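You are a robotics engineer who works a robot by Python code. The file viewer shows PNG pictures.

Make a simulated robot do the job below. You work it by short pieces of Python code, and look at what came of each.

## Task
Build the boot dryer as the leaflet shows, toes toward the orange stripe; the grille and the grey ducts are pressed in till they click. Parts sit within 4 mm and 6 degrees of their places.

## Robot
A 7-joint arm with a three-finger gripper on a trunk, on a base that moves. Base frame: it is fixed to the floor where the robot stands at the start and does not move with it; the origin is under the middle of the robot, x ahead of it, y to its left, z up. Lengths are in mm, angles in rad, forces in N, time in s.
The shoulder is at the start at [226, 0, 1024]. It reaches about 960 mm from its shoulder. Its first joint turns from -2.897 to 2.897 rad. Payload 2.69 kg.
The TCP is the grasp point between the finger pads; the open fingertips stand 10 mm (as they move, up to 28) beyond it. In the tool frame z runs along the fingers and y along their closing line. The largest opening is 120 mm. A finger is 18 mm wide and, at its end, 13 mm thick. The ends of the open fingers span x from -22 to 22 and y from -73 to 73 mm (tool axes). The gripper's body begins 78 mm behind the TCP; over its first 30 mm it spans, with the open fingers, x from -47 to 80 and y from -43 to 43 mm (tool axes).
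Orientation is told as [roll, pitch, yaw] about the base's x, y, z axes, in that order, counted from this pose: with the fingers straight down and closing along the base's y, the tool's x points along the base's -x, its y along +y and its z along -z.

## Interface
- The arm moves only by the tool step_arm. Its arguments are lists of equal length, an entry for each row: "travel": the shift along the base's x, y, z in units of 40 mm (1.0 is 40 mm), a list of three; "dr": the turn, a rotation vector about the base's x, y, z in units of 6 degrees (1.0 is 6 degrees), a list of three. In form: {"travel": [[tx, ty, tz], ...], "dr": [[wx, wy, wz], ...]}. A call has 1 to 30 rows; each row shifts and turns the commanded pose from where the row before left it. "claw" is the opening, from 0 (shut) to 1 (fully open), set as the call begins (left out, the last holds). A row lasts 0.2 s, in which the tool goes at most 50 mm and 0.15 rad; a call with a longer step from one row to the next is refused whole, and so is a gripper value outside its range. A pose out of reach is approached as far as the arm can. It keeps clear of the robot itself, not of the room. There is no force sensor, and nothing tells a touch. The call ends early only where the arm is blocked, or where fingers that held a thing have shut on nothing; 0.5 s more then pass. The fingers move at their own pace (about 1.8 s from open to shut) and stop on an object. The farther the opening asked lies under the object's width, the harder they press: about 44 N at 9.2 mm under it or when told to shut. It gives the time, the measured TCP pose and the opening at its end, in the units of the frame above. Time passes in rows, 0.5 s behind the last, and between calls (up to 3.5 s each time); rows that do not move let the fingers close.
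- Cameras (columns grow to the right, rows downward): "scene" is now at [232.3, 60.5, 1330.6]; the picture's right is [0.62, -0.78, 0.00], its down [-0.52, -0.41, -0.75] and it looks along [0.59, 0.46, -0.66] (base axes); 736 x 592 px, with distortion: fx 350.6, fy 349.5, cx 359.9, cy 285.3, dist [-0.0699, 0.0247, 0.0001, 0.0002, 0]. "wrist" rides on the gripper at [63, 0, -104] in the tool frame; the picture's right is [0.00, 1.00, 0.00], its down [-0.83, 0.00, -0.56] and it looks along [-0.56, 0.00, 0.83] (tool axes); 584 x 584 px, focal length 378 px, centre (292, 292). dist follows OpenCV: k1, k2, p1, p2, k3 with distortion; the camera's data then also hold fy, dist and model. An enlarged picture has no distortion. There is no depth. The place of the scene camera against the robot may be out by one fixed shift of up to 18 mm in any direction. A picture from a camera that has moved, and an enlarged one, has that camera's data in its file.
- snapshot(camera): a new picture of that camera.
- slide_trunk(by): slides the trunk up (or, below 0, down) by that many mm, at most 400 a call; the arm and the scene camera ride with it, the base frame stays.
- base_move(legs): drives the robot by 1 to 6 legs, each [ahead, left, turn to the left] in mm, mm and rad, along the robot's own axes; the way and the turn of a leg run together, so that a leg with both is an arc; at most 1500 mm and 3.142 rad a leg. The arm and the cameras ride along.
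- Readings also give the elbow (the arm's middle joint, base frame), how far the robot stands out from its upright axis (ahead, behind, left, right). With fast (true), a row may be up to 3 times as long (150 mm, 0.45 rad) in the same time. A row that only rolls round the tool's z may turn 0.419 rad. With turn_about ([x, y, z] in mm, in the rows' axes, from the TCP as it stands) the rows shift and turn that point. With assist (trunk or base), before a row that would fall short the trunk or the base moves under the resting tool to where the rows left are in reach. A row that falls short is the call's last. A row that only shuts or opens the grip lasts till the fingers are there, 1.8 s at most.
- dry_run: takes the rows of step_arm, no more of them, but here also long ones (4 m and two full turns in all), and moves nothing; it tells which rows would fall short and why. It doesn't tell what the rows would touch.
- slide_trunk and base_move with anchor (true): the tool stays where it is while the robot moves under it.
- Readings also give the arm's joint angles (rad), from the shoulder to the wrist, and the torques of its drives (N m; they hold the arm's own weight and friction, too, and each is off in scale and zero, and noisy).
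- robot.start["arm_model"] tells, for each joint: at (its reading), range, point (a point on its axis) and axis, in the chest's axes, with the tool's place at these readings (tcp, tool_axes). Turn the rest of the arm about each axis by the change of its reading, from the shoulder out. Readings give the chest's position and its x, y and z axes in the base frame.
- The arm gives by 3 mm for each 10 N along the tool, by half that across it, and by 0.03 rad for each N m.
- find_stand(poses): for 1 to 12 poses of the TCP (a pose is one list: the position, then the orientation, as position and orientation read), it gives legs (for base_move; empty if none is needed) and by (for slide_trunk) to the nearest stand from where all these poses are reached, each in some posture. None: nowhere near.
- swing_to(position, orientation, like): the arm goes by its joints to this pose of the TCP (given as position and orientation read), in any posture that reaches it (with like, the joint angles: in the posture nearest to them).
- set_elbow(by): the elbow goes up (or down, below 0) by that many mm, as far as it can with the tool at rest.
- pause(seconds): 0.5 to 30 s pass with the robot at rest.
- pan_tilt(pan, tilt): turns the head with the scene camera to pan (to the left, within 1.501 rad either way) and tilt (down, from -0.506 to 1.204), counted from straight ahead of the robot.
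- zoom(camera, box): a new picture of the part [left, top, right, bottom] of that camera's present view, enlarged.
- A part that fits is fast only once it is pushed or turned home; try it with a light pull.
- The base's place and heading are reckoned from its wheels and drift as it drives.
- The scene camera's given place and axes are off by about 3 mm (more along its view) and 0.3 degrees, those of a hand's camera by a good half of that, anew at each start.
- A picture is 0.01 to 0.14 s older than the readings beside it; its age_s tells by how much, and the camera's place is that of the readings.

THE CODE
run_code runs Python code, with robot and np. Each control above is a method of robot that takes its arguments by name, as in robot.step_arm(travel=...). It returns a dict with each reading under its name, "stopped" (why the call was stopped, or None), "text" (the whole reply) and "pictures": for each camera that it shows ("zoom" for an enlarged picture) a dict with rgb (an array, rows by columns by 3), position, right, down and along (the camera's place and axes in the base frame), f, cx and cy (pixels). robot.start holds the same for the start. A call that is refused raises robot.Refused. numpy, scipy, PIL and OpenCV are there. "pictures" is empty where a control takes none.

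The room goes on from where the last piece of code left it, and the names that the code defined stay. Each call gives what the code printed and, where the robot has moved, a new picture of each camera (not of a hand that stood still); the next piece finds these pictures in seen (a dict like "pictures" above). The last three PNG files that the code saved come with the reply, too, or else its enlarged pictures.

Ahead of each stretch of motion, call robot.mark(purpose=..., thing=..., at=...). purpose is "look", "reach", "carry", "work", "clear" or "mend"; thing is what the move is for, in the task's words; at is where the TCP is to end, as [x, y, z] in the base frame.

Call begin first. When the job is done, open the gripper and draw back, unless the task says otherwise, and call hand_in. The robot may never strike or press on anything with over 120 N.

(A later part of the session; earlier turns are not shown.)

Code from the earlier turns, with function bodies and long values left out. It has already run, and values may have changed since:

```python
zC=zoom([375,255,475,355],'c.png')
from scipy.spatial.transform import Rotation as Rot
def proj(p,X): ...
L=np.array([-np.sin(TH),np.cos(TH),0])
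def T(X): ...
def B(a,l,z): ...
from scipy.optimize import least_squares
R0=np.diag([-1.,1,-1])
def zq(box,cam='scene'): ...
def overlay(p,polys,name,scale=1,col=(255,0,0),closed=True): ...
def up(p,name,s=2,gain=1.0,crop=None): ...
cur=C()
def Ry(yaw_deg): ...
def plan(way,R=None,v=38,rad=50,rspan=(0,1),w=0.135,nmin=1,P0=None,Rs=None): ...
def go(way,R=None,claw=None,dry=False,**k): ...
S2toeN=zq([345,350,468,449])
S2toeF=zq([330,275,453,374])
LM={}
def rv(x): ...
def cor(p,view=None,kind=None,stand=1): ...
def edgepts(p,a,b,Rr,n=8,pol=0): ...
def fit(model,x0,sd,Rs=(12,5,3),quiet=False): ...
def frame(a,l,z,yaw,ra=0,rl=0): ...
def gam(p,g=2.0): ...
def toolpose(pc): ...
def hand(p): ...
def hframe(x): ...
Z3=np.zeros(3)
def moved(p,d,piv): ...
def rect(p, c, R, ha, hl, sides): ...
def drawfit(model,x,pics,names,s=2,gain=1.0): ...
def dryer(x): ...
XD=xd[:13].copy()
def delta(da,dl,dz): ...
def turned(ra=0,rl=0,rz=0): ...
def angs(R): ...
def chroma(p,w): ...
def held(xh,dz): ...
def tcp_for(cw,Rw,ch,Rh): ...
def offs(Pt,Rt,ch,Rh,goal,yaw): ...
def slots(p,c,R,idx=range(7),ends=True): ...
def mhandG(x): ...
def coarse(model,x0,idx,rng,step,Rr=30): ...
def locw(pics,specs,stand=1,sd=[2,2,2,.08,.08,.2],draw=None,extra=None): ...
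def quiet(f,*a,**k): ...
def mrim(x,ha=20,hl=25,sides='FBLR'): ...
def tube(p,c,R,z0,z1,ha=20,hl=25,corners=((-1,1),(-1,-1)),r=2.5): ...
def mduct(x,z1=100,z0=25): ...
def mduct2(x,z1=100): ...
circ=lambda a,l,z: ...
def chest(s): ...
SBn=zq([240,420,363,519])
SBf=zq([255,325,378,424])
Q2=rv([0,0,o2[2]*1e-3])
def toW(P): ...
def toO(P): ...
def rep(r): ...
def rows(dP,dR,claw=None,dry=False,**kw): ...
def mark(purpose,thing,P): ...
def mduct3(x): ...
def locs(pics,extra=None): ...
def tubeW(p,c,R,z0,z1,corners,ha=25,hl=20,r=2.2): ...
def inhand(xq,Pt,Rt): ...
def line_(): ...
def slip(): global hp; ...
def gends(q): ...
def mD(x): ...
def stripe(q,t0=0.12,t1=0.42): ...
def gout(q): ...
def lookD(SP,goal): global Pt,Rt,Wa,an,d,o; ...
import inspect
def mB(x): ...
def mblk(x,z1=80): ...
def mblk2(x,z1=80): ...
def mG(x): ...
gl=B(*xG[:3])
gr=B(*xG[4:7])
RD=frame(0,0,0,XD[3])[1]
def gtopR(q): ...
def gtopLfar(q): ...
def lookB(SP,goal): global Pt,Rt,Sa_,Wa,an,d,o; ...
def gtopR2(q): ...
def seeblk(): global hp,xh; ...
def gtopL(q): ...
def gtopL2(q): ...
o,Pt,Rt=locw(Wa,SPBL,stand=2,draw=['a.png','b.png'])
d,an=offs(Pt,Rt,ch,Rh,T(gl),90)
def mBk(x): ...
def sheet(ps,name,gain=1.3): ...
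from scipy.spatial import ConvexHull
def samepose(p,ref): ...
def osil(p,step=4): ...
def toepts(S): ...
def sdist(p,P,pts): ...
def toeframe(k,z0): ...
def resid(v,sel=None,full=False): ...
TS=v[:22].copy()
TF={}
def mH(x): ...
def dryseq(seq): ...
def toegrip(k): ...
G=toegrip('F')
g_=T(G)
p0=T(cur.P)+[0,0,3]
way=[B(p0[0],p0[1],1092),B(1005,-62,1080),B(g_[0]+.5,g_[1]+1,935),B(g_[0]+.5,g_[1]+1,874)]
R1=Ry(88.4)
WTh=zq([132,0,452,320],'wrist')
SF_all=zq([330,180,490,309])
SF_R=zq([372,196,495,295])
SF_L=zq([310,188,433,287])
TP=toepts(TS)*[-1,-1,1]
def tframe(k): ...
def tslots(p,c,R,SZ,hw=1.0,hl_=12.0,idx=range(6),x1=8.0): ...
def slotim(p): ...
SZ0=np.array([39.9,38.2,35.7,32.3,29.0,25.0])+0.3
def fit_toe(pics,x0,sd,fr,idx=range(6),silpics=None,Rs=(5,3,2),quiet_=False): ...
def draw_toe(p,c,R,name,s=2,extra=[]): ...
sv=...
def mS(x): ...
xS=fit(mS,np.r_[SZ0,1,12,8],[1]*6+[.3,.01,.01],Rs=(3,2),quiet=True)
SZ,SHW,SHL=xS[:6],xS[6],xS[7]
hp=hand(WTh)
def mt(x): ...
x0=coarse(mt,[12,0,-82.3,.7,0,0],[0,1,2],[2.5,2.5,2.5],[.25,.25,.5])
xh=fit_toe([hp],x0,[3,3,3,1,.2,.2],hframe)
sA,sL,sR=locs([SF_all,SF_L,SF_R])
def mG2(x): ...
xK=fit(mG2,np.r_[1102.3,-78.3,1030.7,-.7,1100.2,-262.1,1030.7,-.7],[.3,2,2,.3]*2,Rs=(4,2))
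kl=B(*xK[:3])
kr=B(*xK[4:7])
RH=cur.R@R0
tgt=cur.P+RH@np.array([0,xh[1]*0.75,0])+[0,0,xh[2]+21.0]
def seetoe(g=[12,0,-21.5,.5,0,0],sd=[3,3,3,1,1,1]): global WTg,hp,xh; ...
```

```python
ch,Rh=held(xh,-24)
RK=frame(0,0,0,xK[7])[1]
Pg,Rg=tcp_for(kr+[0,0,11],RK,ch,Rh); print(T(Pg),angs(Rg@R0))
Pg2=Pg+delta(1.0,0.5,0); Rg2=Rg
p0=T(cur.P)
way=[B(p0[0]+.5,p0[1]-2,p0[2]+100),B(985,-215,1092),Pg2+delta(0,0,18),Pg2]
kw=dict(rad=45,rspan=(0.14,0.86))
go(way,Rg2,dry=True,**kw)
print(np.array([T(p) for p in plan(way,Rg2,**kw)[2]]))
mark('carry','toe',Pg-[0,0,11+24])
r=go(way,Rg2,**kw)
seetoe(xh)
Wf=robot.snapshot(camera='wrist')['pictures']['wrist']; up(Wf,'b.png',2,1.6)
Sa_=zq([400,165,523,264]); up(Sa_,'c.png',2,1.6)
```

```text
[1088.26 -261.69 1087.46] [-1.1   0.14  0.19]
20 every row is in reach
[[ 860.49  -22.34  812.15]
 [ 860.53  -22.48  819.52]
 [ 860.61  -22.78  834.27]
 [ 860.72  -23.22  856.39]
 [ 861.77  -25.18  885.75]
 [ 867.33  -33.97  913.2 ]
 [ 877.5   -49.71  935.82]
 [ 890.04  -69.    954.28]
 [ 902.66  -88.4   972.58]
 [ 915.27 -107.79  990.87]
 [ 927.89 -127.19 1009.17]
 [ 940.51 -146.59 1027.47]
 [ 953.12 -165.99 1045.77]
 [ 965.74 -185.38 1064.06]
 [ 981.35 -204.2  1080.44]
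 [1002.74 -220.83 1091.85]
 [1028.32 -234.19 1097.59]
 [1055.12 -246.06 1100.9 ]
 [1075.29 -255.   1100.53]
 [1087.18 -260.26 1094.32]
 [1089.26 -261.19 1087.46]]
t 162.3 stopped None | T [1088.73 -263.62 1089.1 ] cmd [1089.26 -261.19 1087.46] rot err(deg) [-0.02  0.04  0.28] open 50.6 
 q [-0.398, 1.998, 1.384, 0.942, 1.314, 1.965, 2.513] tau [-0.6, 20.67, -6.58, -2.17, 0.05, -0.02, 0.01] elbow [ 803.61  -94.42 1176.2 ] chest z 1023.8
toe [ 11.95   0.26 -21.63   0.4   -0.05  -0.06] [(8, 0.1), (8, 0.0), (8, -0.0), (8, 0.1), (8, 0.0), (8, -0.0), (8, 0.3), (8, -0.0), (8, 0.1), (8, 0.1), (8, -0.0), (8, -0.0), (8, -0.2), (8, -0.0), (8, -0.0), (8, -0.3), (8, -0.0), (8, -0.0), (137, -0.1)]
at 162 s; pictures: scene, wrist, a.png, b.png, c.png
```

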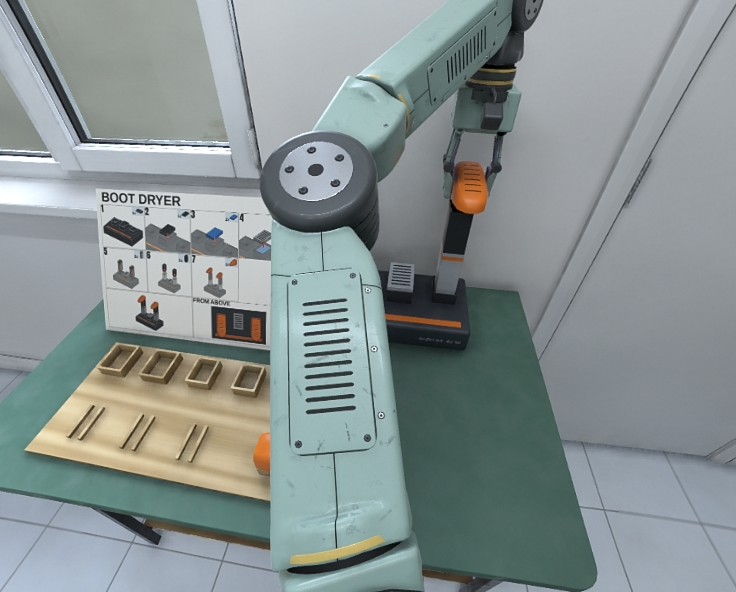

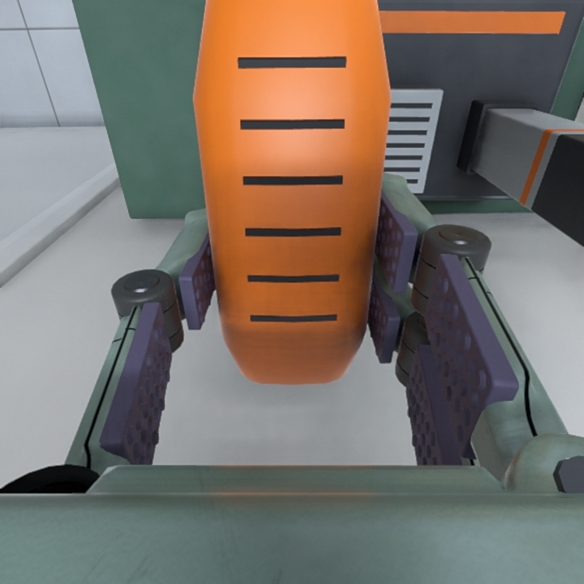

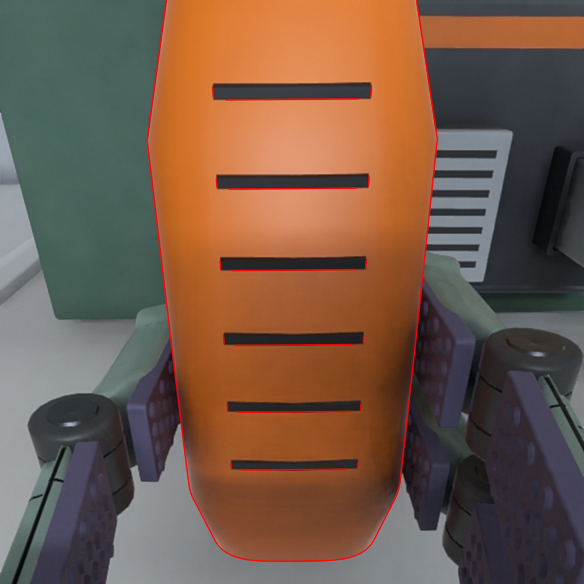

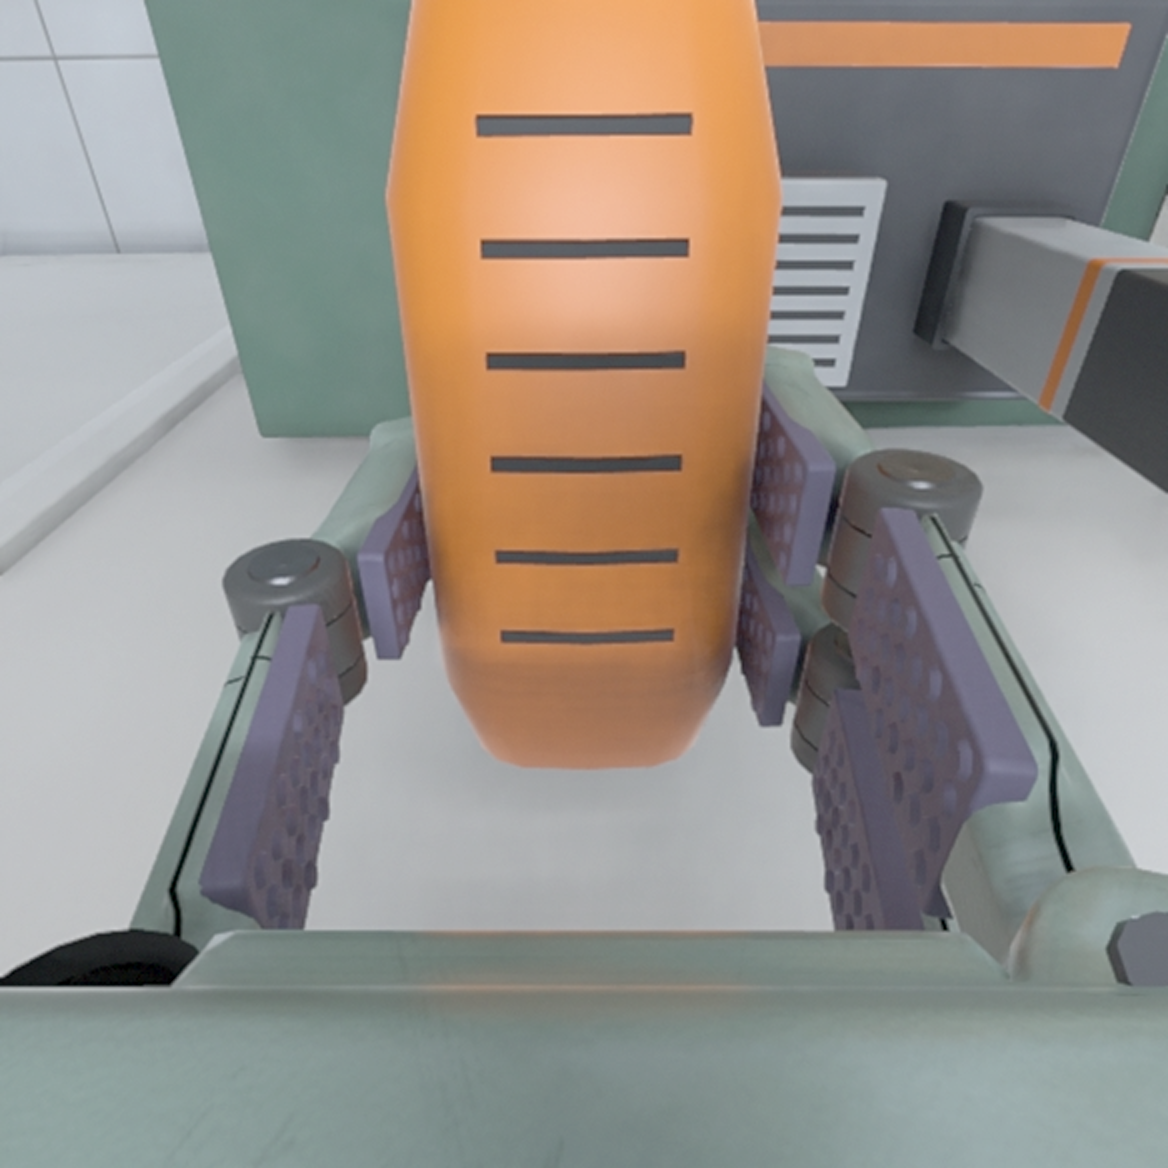

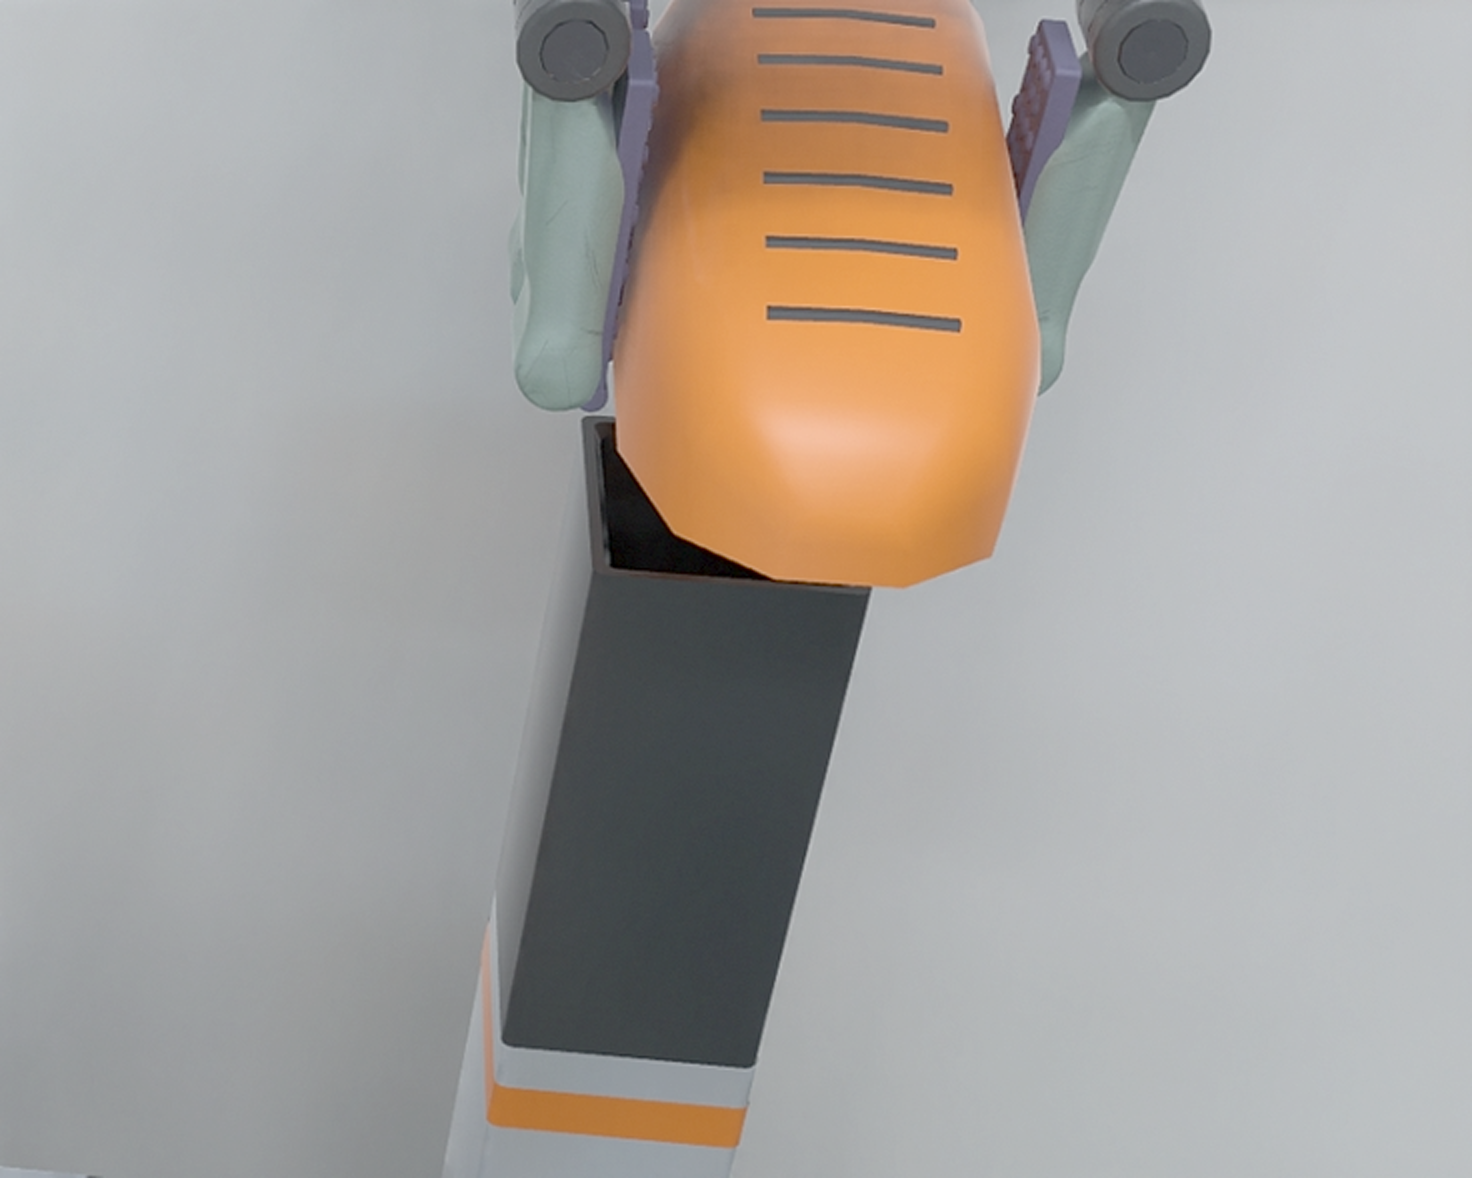

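```python
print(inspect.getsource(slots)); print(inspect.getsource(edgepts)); print(ST)
ch,Rh=held(xh,-24)
def wfeat(q,side):
    c,R,_,_=dryer(XD);cg=c+[0,0,9.95];E=[]
    if side=='R':
        E+=stripe(q,0.02,0.55)+[(q,LM['stripe_FL']*.85+LM['stripe_BL']*.15,LM['stripe_FL']*.15+LM['stripe_BL']*.85)]
        E+=tubeW(q,gl,RD,3,30,[(1,-1)])+tubeW(q,gl,RD,-30,-90,[(1,-1)])+tubeW(q,gl,RD,-70,-95,[(-1,1)])+rect(q,gl,RD,25,20,'R')
        for m in slots(q,cg,R,[0,2,4]):
            a_,b_=m[1],m[2];la,lb=(a_-cg)@L,(b_-cg)@L
            if abs(la-lb)>10: E.append((q,a_,(a_+b_)/2) if la>lb else (q,(a_+b_)/2,b_))
            elif la>0: E.append(m)
    else:
        v_=LM['stripe_BR']-LM['stripe_BL'];FR=LM['stripe_FL']+v_
        E+=stripe(q,0.45,0.98)+[(q,FR*.85+LM['stripe_BR']*.15,FR*.15+LM['stripe_BR']*.85)]
        E+=tubeW(q,gr,RD,3,30,[(1,1)])+tubeW(q,gr,RD,-30,-90,[(1,1)])+tubeW(q,gr,RD,-70,-95,[(-1,-1)])+rect(q,gr,RD,25,20,'L')
        for m in slots(q,cg,R,[0,2,4]):
            a_,b_=m[1],m[2];la,lb=(a_-cg)@L,(b_-cg)@L
            if abs(la-lb)>10: E.append((q,a_,(a_+b_)/2) if la<lb else (q,(a_+b_)/2,b_))
            elif la<0: E.append(m)
    return E
def sfeat(q,side):
    k_,g_=(kr,gr) if side=='R' else (kl,gl)
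    return tubeW(q,k_,RK,-45,-80,[(-1,-1)] if side=='R' else [(-1,1)])+rect(q,k_-[0,0,85],RK,25,20,'F')
def sshift(p,side):
    def m(x): return sfeat(moved(p,np.r_[x[0]*L+[0,0,x[1]],0,0,0],Z3),side)
    return fit(m,[0,0],[3,3],Rs=(6,3,2),quiet=True)
SREF={'R':sshift(sR,'R'),'L':sshift(sL,'L')};print(SREF)
def lookT(side,draw=True):
    global Pt,Rt,d,an,Sa_,Wz
    goal=kr if side=='R' else kl
    Wz=zq([344,0,584,240] if side=='R' else [0,0,240,240],'wrist');Sa_=zq([400,160,523,259] if side=='R' else [296,152,419,251])
    s0=gam(cor(Sa_,'SB'),1.6);x=sshift(s0,side)-SREF[side];s_=moved(cor(Sa_,'SB'),np.r_[x[0]*L+[0,0,x[1]],0,0,0],Z3);s_.pop('base');print('scene shift',x)
    o_,P1,R1=locw([Wz],[{'f':lambda q:wfeat(q,side)}],stand=2,draw=['a.png'])
    print('wrist only:');offs(P1,R1,ch,Rh,T(goal),0)
    w0=gam(cor(Wz,kind='w',stand=2));piv,Rp=toolpose(w0)
    def pose(x):
        Rt=rv(np.radians(x[3:6]))@Rp;return piv+x[:3],Rt
    def fr(x):
        P,R=pose(x);Rw_=R@R0@Rh;return P+R@R0@ch+24*Rw_[:,2],Rw_
    sc=slotim(s_)
    def model(x): return wfeat(moved(w0,x,piv),side)+tslots(sc,*fr(x),SZ,SHW,SHL)
    x=np.r_[P1-piv,np.degrees(Rot.from_matrix(R1@Rp.T).as_rotvec())];sd=np.array([2,2,2,.1,.1,.25]);sl=osil(s_,8)
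    for Rr in (5,3,2):
        E=[edgepts(m[0],*proj(m[0],[m[1],m[2]]),min(Rr,3),pol=0) for m in model(x)]
        c,R=fr(x);S_=sl[np.abs(sdist(s_,TP@R.T+c,sl))<Rr]
        def res(x):
            r_=[];c,R=fr(x)
            for m,e in zip(model(x),E):
                a_,b_=proj(m[0],[m[1],m[2]]);t=(b_-a_)/np.linalg.norm(b_-a_);r_.append((e-a_)@np.array([-t[1],t[0]])*(0.1 if Rr==5 and m[0] is sc else 1))
            return r_+[sdist(s_,TP@R.T+c,S_)]
        x=least_squares(lambda x:np.r_[np.concatenate(res(x)),x/sd*2],x,loss='soft_l1',x_scale=np.minimum(sd,1)).x
    print('joint',x,[(len(e),round(float(np.median(e)),1)) if len(e) else 0 for e in res(x)])
    Pt,Rt=pose(x);d,an=offs(Pt,Rt,ch,Rh,T(goal),0)
    c,R=fr(x);pl_=np.array([[1,1,0],[1,-1,0],[-1,-1,0],[-1,1,0],[1,1,0]])
    draw_toe(gam(s_,1.6),c,R,'c.png',2,[(pl_*[21.6,16.6,0]+[0,0,-24])@R.T+c])
lookT('R')
```

```text
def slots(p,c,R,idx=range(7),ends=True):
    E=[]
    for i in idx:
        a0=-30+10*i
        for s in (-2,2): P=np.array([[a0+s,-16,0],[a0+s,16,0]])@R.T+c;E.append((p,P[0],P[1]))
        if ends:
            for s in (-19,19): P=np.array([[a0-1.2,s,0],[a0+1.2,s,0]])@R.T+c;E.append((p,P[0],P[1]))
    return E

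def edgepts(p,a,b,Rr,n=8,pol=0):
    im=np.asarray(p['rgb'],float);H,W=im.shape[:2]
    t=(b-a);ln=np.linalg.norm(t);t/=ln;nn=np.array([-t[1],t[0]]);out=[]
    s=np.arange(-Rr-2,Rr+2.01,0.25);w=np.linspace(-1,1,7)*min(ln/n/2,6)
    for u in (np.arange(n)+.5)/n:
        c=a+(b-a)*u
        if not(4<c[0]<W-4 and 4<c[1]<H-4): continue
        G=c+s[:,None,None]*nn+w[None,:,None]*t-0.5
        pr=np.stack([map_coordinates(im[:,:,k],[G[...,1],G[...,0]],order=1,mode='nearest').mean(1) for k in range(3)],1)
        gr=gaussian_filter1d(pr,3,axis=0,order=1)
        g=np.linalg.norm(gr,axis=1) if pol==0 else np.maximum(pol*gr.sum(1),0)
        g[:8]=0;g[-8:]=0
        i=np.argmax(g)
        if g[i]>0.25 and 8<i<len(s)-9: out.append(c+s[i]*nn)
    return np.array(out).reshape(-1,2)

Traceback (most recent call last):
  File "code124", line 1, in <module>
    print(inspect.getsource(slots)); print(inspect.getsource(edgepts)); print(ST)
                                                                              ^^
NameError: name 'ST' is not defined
at 162 s; pictures: none, as the robot has not moved
```

```python
ch,Rh=held(xh,-24)
def wfeat(q,side):
    c,R,_,_=dryer(XD);cg=c+[0,0,9.95];E=[];sg=1 if side=='R' else -1;g_=gl if side=='R' else gr
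    if side=='R':
        E+=stripe(q,0.02,0.55)+[(q,LM['stripe_FL']*.85+LM['stripe_BL']*.15,LM['stripe_FL']*.15+LM['stripe_BL']*.85)]
    else:
        v_=LM['stripe_BR']-LM['stripe_BL'];FR=LM['stripe_FL']+v_
        E+=stripe(q,0.45,0.98)+[(q,FR*.85+LM['stripe_BR']*.15,FR*.15+LM['stripe_BR']*.85)]
    E+=tubeW(q,g_,RD,3,30,[(1,-sg)])+tubeW(q,g_,RD,-30,-90,[(1,-sg)])+tubeW(q,g_,RD,-60,-90,[(-1,sg)])+rect(q,g_,RD,25,20,'R' if sg>0 else 'L')
    for i in (0,2,4):
        a0=-30+10*i
        for s in (-2,2): P=np.array([[a0+s,0,0],[a0+s,16*sg,0]])@R.T+cg;E.append((q,P[0],P[1]))
        P=np.array([[a0-1.2,19*sg,0],[a0+1.2,19*sg,0]])@R.T+cg;E.append((q,P[0],P[1]))
    return E
def sfeat(q,side):
    k_=kr if side=='R' else kl
    return tubeW(q,k_,RK,-50,-80,[(-1,-1)] if side=='R' else [(-1,1)])+rect(q,k_-[0,0,85],RK,25,20,'F')
def sshift(p,side):
    def m(x): return sfeat(moved(p,np.r_[x[0]*L+[0,0,x[1]],0,0,0],Z3),side)
    return fit(m,[0,0],[3,3],Rs=(6,3,2),quiet=True)
SREF={'R':sshift(sR,'R'),'L':sshift(sL,'L')};print(SREF)
def lookT(side):
    global Pt,Rt,d,an,Sa_,Wz
    goal=kr if side=='R' else kl
    Wz=zq([344,0,584,240] if side=='R' else [0,0,240,240],'wrist');Sa_=zq([400,160,523,259] if side=='R' else [296,152,419,251])
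    s0=gam(cor(Sa_,'SB'),1.6);x=sshift(s0,side)-SREF[side];s_=moved(cor(Sa_,'SB'),np.r_[x[0]*L+[0,0,x[1]],0,0,0],Z3);s_.pop('base');print('scene shift',x)
    o_,P1,R1=locw([Wz],[{'f':lambda q:wfeat(q,side)}],stand=2,draw=['a.png'])
    print('wrist only:');offs(P1,R1,ch,Rh,T(goal),0)
    w0=gam(cor(Wz,kind='w',stand=2));piv,Rp=toolpose(w0)
    def pose(x):
        Rt=rv(np.radians(x[3:6]))@Rp;return piv+x[:3],Rt
    def fr(x):
        P,R=pose(x);Rw_=R@R0@Rh;return P+R@R0@ch+24*Rw_[:,2],Rw_
    sc=slotim(s_)
    def model(x): return wfeat(moved(w0,x,piv),side)+tslots(sc,*fr(x),SZ,SHW,SHL)
    x=np.r_[P1-piv,np.degrees(Rot.from_matrix(R1@Rp.T).as_rotvec())];sd=np.array([2,2,2,.1,.1,.25]);sl=osil(s_,6)
    for Rr in (7,3,2):
        E=[edgepts(m[0],*proj(m[0],[m[1],m[2]]),min(Rr,3),pol=0) for m in model(x)]
        c,R=fr(x);S_=sl[np.abs(sdist(s_,TP@R.T+c,sl))<Rr]
        def res(x):
            r_=[];c,R=fr(x)
            for m,e in zip(model(x),E):
                a_,b_=proj(m[0],[m[1],m[2]]);t=(b_-a_)/np.linalg.norm(b_-a_);r_.append((e-a_)@np.array([-t[1],t[0]])*((0.05 if Rr==7 else 0.4) if m[0] is sc else 1))
            return r_+[sdist(s_,TP@R.T+c,S_)]
        x=least_squares(lambda x:np.r_[np.concatenate(res(x)),x/sd*2],x,loss='soft_l1',x_scale=np.minimum(sd,1)).x
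    print('joint',x,[(len(e),round(float(np.median(e)),1)) if len(e) else 0 for e in res(x)])
    Pt,Rt=pose(x);d,an=offs(Pt,Rt,ch,Rh,T(goal),0)
    c,R=fr(x);pl_=np.array([[1,1,0],[1,-1,0],[-1,-1,0],[-1,1,0],[1,1,0]])
    draw_toe(gam(s_,1.6),c,R,'c.png',2,[(pl_*[21.6,16.6,0]+[0,0,-24])@R.T+c])
lookT('R')
```

```text
{'R': array([-0.08, -0.  ]), 'L': array([ 0.  , -0.08])}
scene shift [0.15 0.38]
x [-1.18  0.48 -0.9   0.   -0.02 -0.02] 
 edges [(8, 0.9), (8, 1.0), (8, 0.0), (8, -0.8), (8, -1.0), (8, -0.7), (8, 1.3), (8, 0.5), (8, 0.0), (8, -0.5), (8, 0.3), (8, -0.1), (8, -0.5), (8, 0.5), (8, -0.0), (8, -0.3)]
tool [1087.92 -262.55 1089.62] cmd [1089.26 -261.19 1087.46] rot [ 0.05 -0.22  0.57]
wrist only:
part [1099.93 -262.26 1044.  ] to go [  0.28   0.61 -13.14] yaw,ra,rl [-0.13  0.14 -0.1 ] (dryer yaw -0.63 )
joint [-0.32  0.84 -0.52 -0.1   0.16  0.09] [(3, 1.8), (2, 2.0), (8, 0.0), (8, -0.2), (8, -0.8), (8, 0.2), (8, 0.9), (8, 0.3), (8, 0.1), (8, -0.5), (8, 0.3), (8, -0.2), (8, -0.4), (8, 0.3), (8, -0.2), (8, -0.3), (8, 0.2), (8, 0.2), (8, 0.2), (8, 0.2), (8, 0.2), (8, 0.2), (8, 0.2), (8, 0.1), (8, 0.0), (8, -0.0), (8, -0.0), (8, -0.0), (93, -0.1)]
part [1100.7  -262.29 1044.33] to go [ -0.49   0.64 -13.48] yaw,ra,rl [-0.02  0.12  0.11] (dryer yaw -0.63 )
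at 162 s; pictures: a.png, c.png
```

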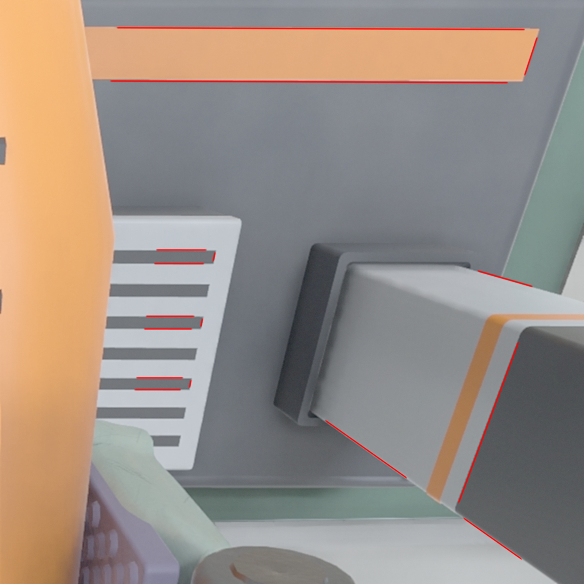

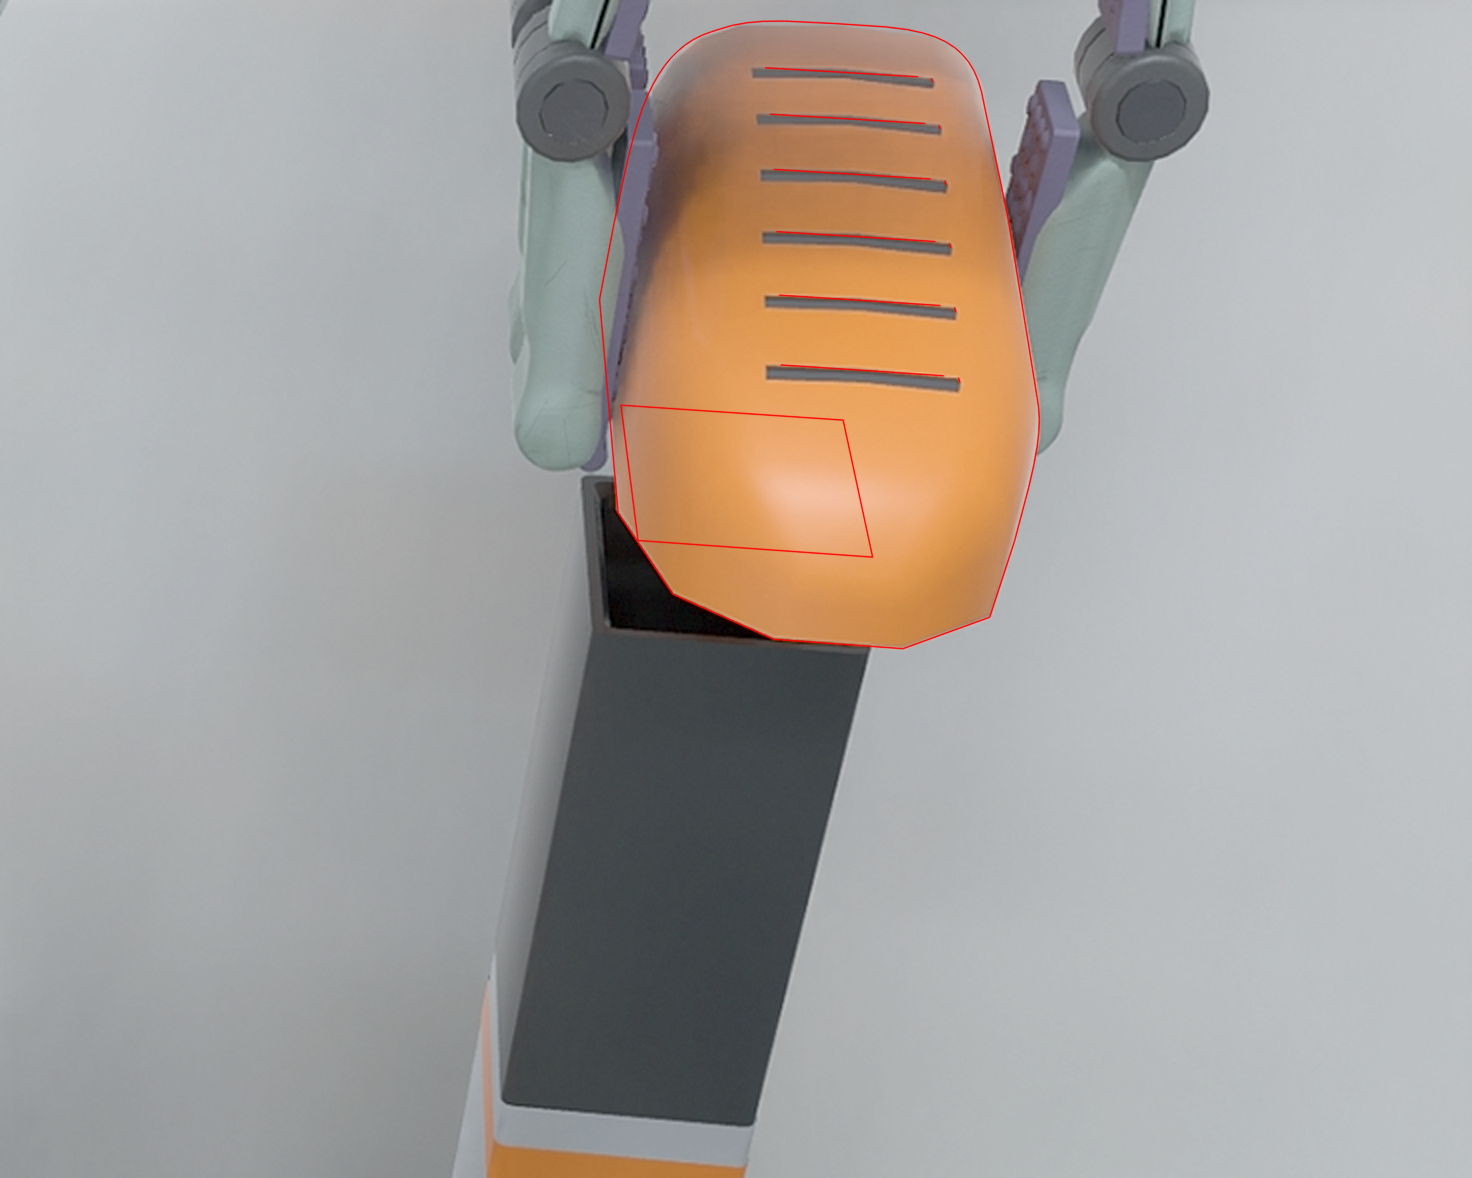

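```python
r=quiet(go,[cur.P+delta(-0.6,0,-9.5)],turned(0,0,-0.4),v=5)
lookT('R'); line_()
```

```text
scene shift [0.3  0.38]
x [-0.19 -0.08 -2.15  0.09 -0.02  0.04] 
 edges [(8, 0.4), (8, 0.8), (8, 0.5), (8, -0.3), (8, -0.9), (8, -0.7), 0, (8, 0.5), (8, 0.0), (8, -0.5), (8, 0.2), (8, -0.3), (8, -0.2), (8, -0.0), (8, -0.5), (8, -0.3)]
tool [1087.3  -261.85 1077.86] cmd [1088.66 -261.19 1077.96] rot [ 0.19 -0.25  0.56]
wrist only:
part [1099.33 -261.53 1032.24] to go [ 0.88 -0.12 -1.39] yaw,ra,rl [-0.54  0.29 -0.12] (dryer yaw -0.63 )
joint [ 0.28  0.22 -0.53 -0.11  0.09  0.11] [(2, 2.1), (1, 2.1), (8, -0.0), (8, -0.0), (8, -0.8), (8, 0.3), (8, 1.2), (8, 0.4), (8, -0.0), (8, -0.5), (8, 0.3), (8, -0.1), (8, -0.5), (8, 0.1), (8, -0.2), (8, -0.2), (8, 0.2), (8, 0.2), (8, 0.3), (8, 0.2), (8, 0.3), (8, 0.2), (8, 0.2), (8, 0.1), (8, 0.1), (8, -0.0), (8, -0.0), (8, -0.0), (100, -0.2)]
part [1099.74 -261.55 1033.82] to go [ 0.47 -0.1  -2.97] yaw,ra,rl [-0.46  0.15  0.06] (dryer yaw -0.63 )
cmd [1088.66 -261.19 1077.96] tool [1087.85 -261.77 1079.48] togo [ 0.47 -0.1  -2.97] ang [-0.46  0.15  0.06] tau [0.07, 20.07, -6.78, -2.71, 0.0, 0.05, 0.06] open 50.6
at 163 s; pictures: scene, wrist, a.png, c.png
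```

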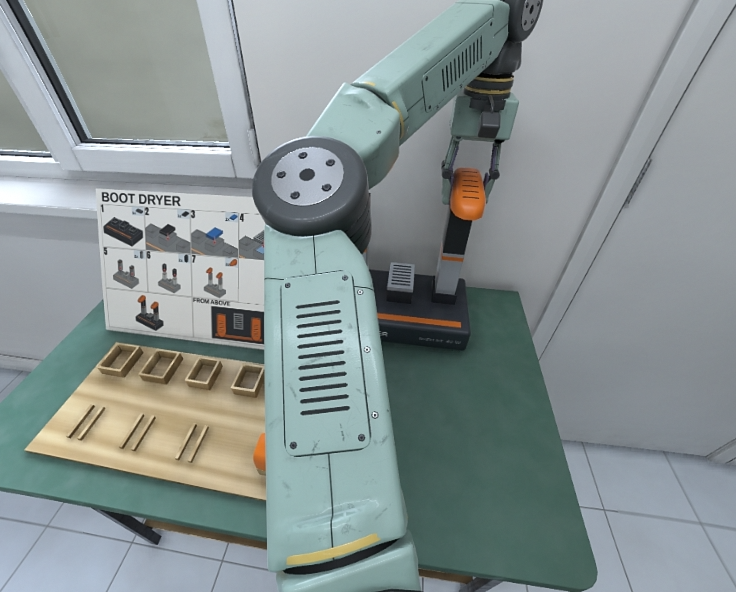

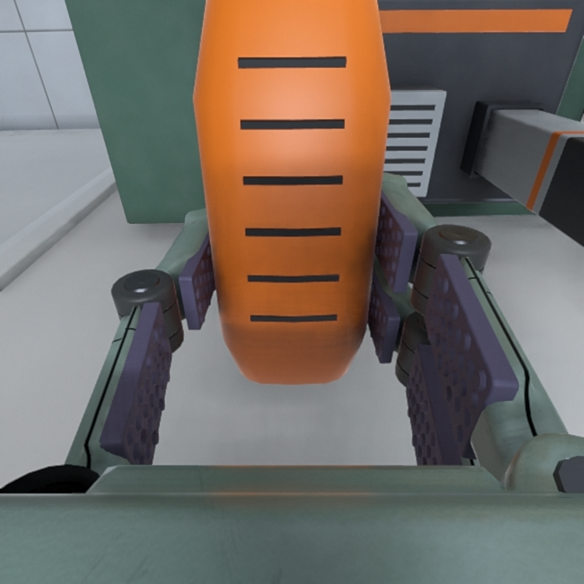

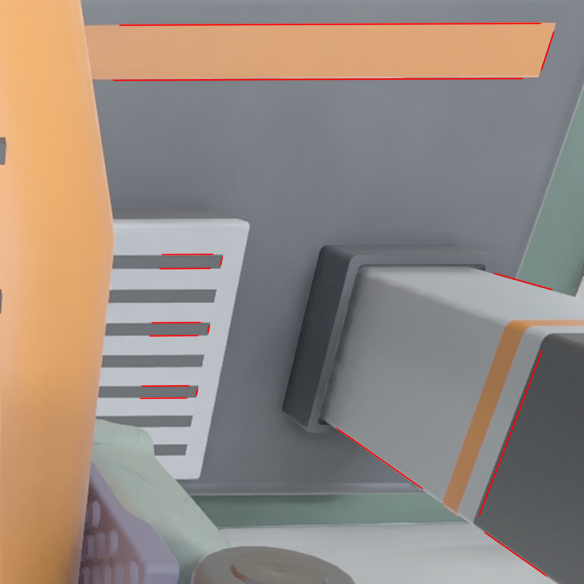

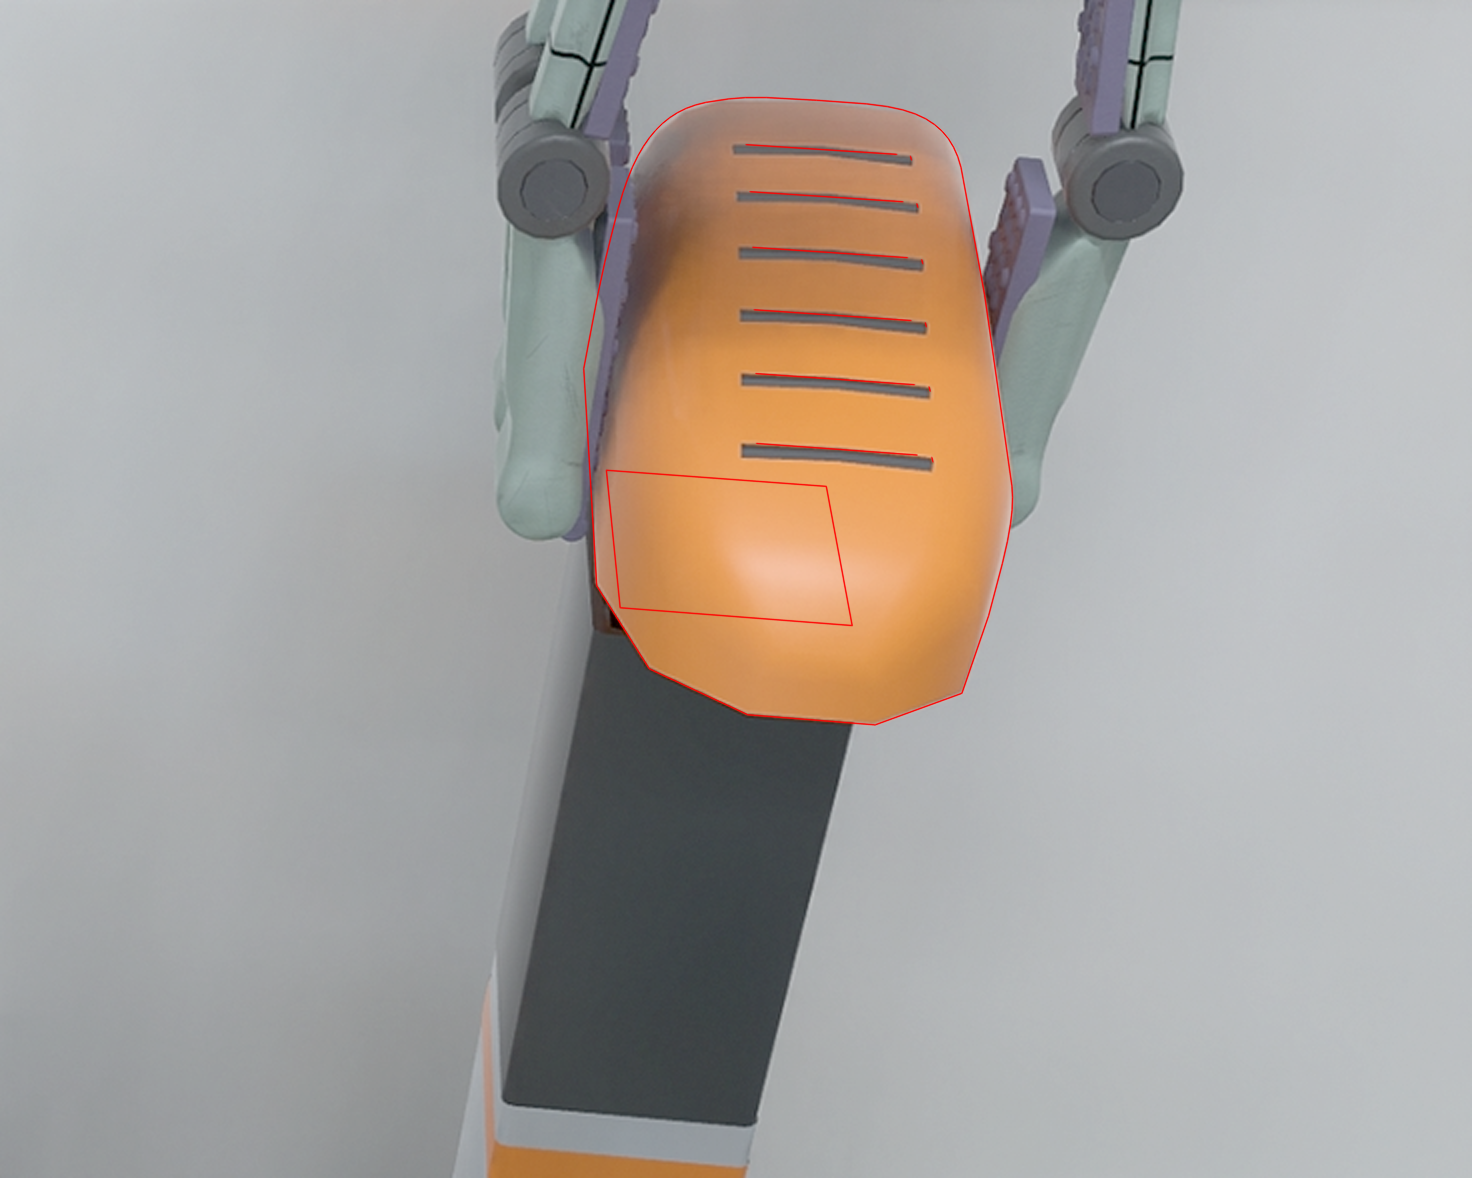

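```python
r=quiet(rows,[delta(0.5,-0.1,-1.2),delta(0,0,-2.2),delta(0,0,-2.6),delta(0,0,-2.6),delta(0,0,-1.6)],[np.radians([0,0,-.12])]+[Z3]*4)
quiet(lookT,'R'); line_()
if d[2]>5.5 and cur.st['joint torques'][1]>18.8:
    r=quiet(go,[cur.P+delta(d[0]*.4,d[1]*.4,-(24-d[2])-4.5)],v=5); quiet(lookT,'R'); line_()
```

```text
cmd [1089.16 -261.29 1067.76] tool [1089.62 -261.14 1069.  ] togo [-1.25 -0.74  7.52] ang [-0.49  0.16  0.12] tau [-0.31, 20.04, -6.62, -2.49, 0.17, -0.04, 0.02] open 50.6
cmd [1088.66 -261.58 1046.78] tool [1089.69 -261.31 1051.74] togo [-1.44 -0.5  24.75] ang [-0.42  0.07 -0.03] tau [-0.82, 15.7, -4.55, -1.29, -0.03, 0.29, 0.0] open 50.6
at 166 s; pictures: scene, wrist, a.png, c.png
```

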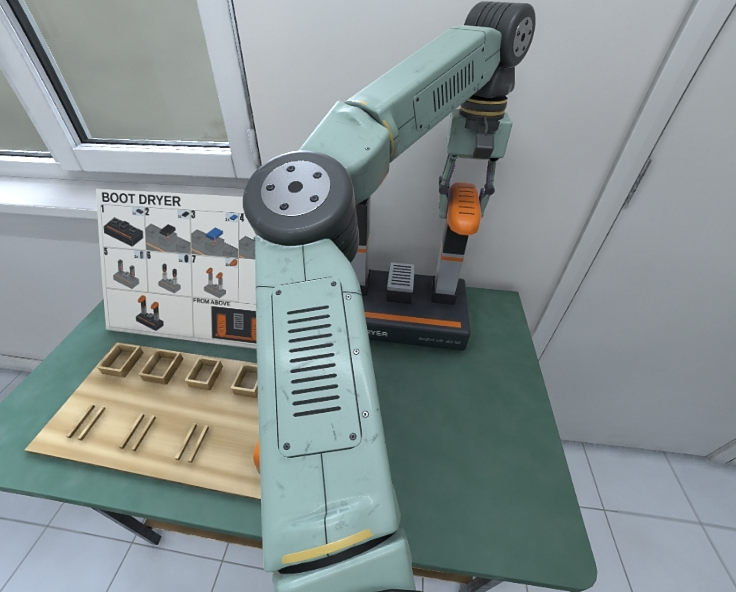

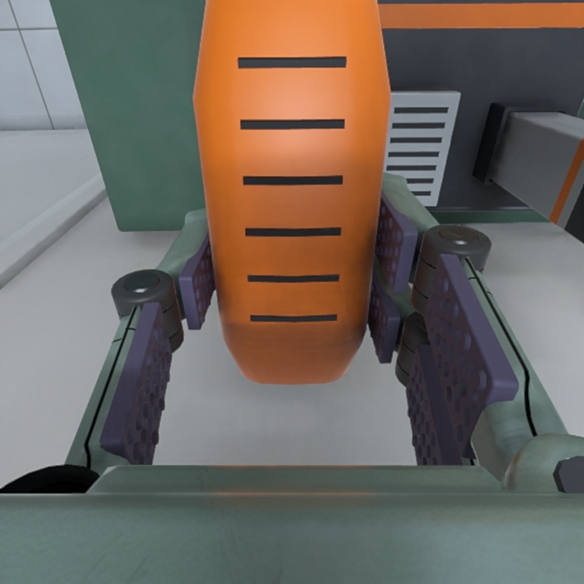

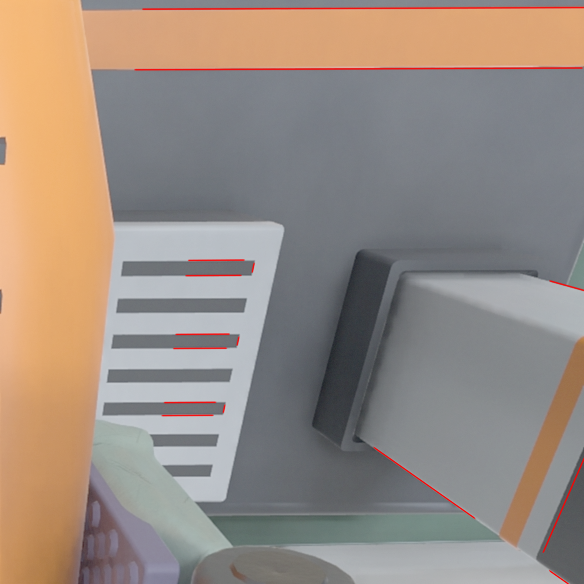

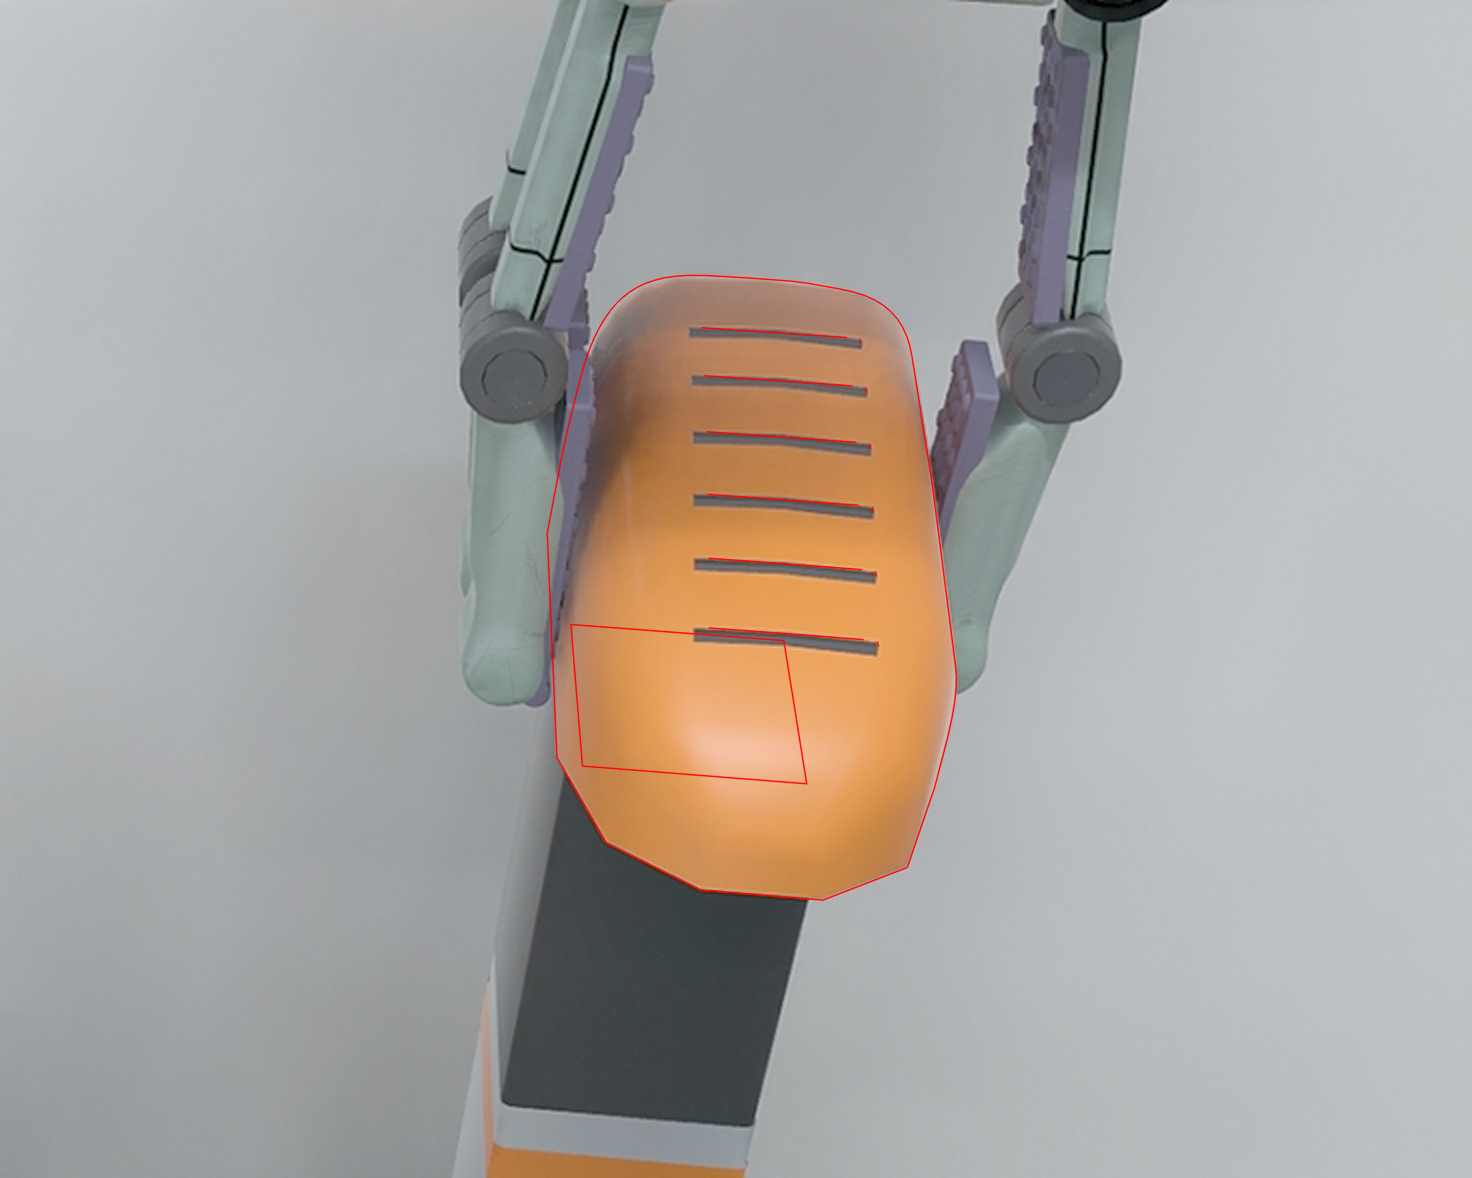

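```python
G=toegrip('N');g_=T(G);print(g_)
p0=T(cur.P)+[0,0,3.5]
way=[B(p0[0]-12,p0[1],1122),B(985,-222,1108),B(g_[0]+.5,g_[1]+1,935),B(g_[0]+.5,g_[1]+1,874)]
R1=Ry(88.4);kw=dict(rad=26,rspan=(0.17,0.88))
dP,dR,Ps=plan(way,R1,P0=B(*p0),**kw);print(np.array([T(p) for p in Ps]))
txt=robot.dry_run(travel=(np.array([delta(0,0,3.5)]+list(dP))@Q2/40).tolist(),dr=(np.array([Z3]+list(dR))@Q2/np.radians(6)).tolist())['text'];print(txt);assert 'every row is in reach' in txt
mark('clear','toe',B(p0[0]-12,p0[1],1115))
r=quiet(rows,[delta(0,0,3.5)],[Z3])
r=quiet(rows,[Z3],[Z3],claw=68); assert cur.st['opening']>63
mark('reach','toe',G)
r=go(way,R1,**kw)
WTh=zq([132,0,452,320],'wrist'); hp=hand(WTh)
def tcoarse(p,g,rng=4):
    sl=osil(p,8);g=np.array(g,float)
    def rs(x):
        c,R=hframe(np.r_[x,g[3:]]);return np.r_[sdist(p,TP@R.T+c,sl),(x-g[:3])/rng]
    return np.r_[least_squares(rs,g[:3],loss='cauchy',f_scale=3).x,g[3:]]
x0=tcoarse(hp,[12,0,-82.3,.5,0,0]);print(x0)
xh=fit_toe([hp],x0,[3,3,3,1,.2,.2],hframe,Rs=(3,2)); draw_toe(hp,*hframe(xh),'a.png',1)
SG_all=zq([325,165,505,310]); up(SG_all,'b.png',2,1.4)
```

```text
[731.13 -21.38 813.  ]
[[1088.66 -261.58 1050.28]
 [1087.24 -261.58 1058.78]
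 [1084.39 -261.58 1075.79]
 [1079.86 -261.46 1101.25]
 [1055.61 -252.48 1118.69]
 [1024.24 -238.94 1113.99]
 [ 993.34 -224.85 1108.19]
 [ 966.62 -207.38 1095.45]
 [ 942.82 -188.44 1079.2 ]
 [ 919.02 -169.49 1062.95]
 [ 895.22 -150.55 1046.7 ]
 [ 871.41 -131.61 1030.44]
 [ 847.61 -112.67 1014.19]
 [ 823.81  -93.73  997.94]
 [ 800.    -74.79  981.69]
 [ 776.2   -55.84  965.43]
 [ 752.4   -36.9   949.18]
 [ 733.81  -22.11  925.41]
 [ 731.63  -20.38  899.87]
 [ 731.63  -20.38  882.62]
 [ 731.63  -20.38  874.  ]]
every row is in reach
t 172.0 stopped None | T [734.06 -21.03 873.5 ] cmd [731.63 -20.38 874.  ] rot err(deg) [0.01 0.29 0.39] open 68.1 
 q [-1.876, 1.772, 1.337, 2.466, 1.264, 1.56, 0.976] tau [-0.47, 10.08, -6.47, -3.75, 0.09, -0.01, 0.08] elbow [ 420.74  160.54 1104.3 ] chest z 1023.1
[ 10.97   1.9  -82.55   0.5    0.     0.  ]
toe [ 10.72   1.54 -82.31   0.01  -0.24  -0.04] [(8, 0.1), (8, -0.0), (8, -0.3), (8, 0.0), (8, -0.0), (8, -0.0), (8, 0.0), (8, -0.0), (8, -0.0), (8, -0.1), (8, -0.3), (8, -0.0), (8, -0.0), (8, -0.3), (8, 0.2), (8, -0.3), (8, -0.3), (8, 0.2), (144, -0.2)]
at 172 s; pictures: scene, wrist, a.png, b.png
```

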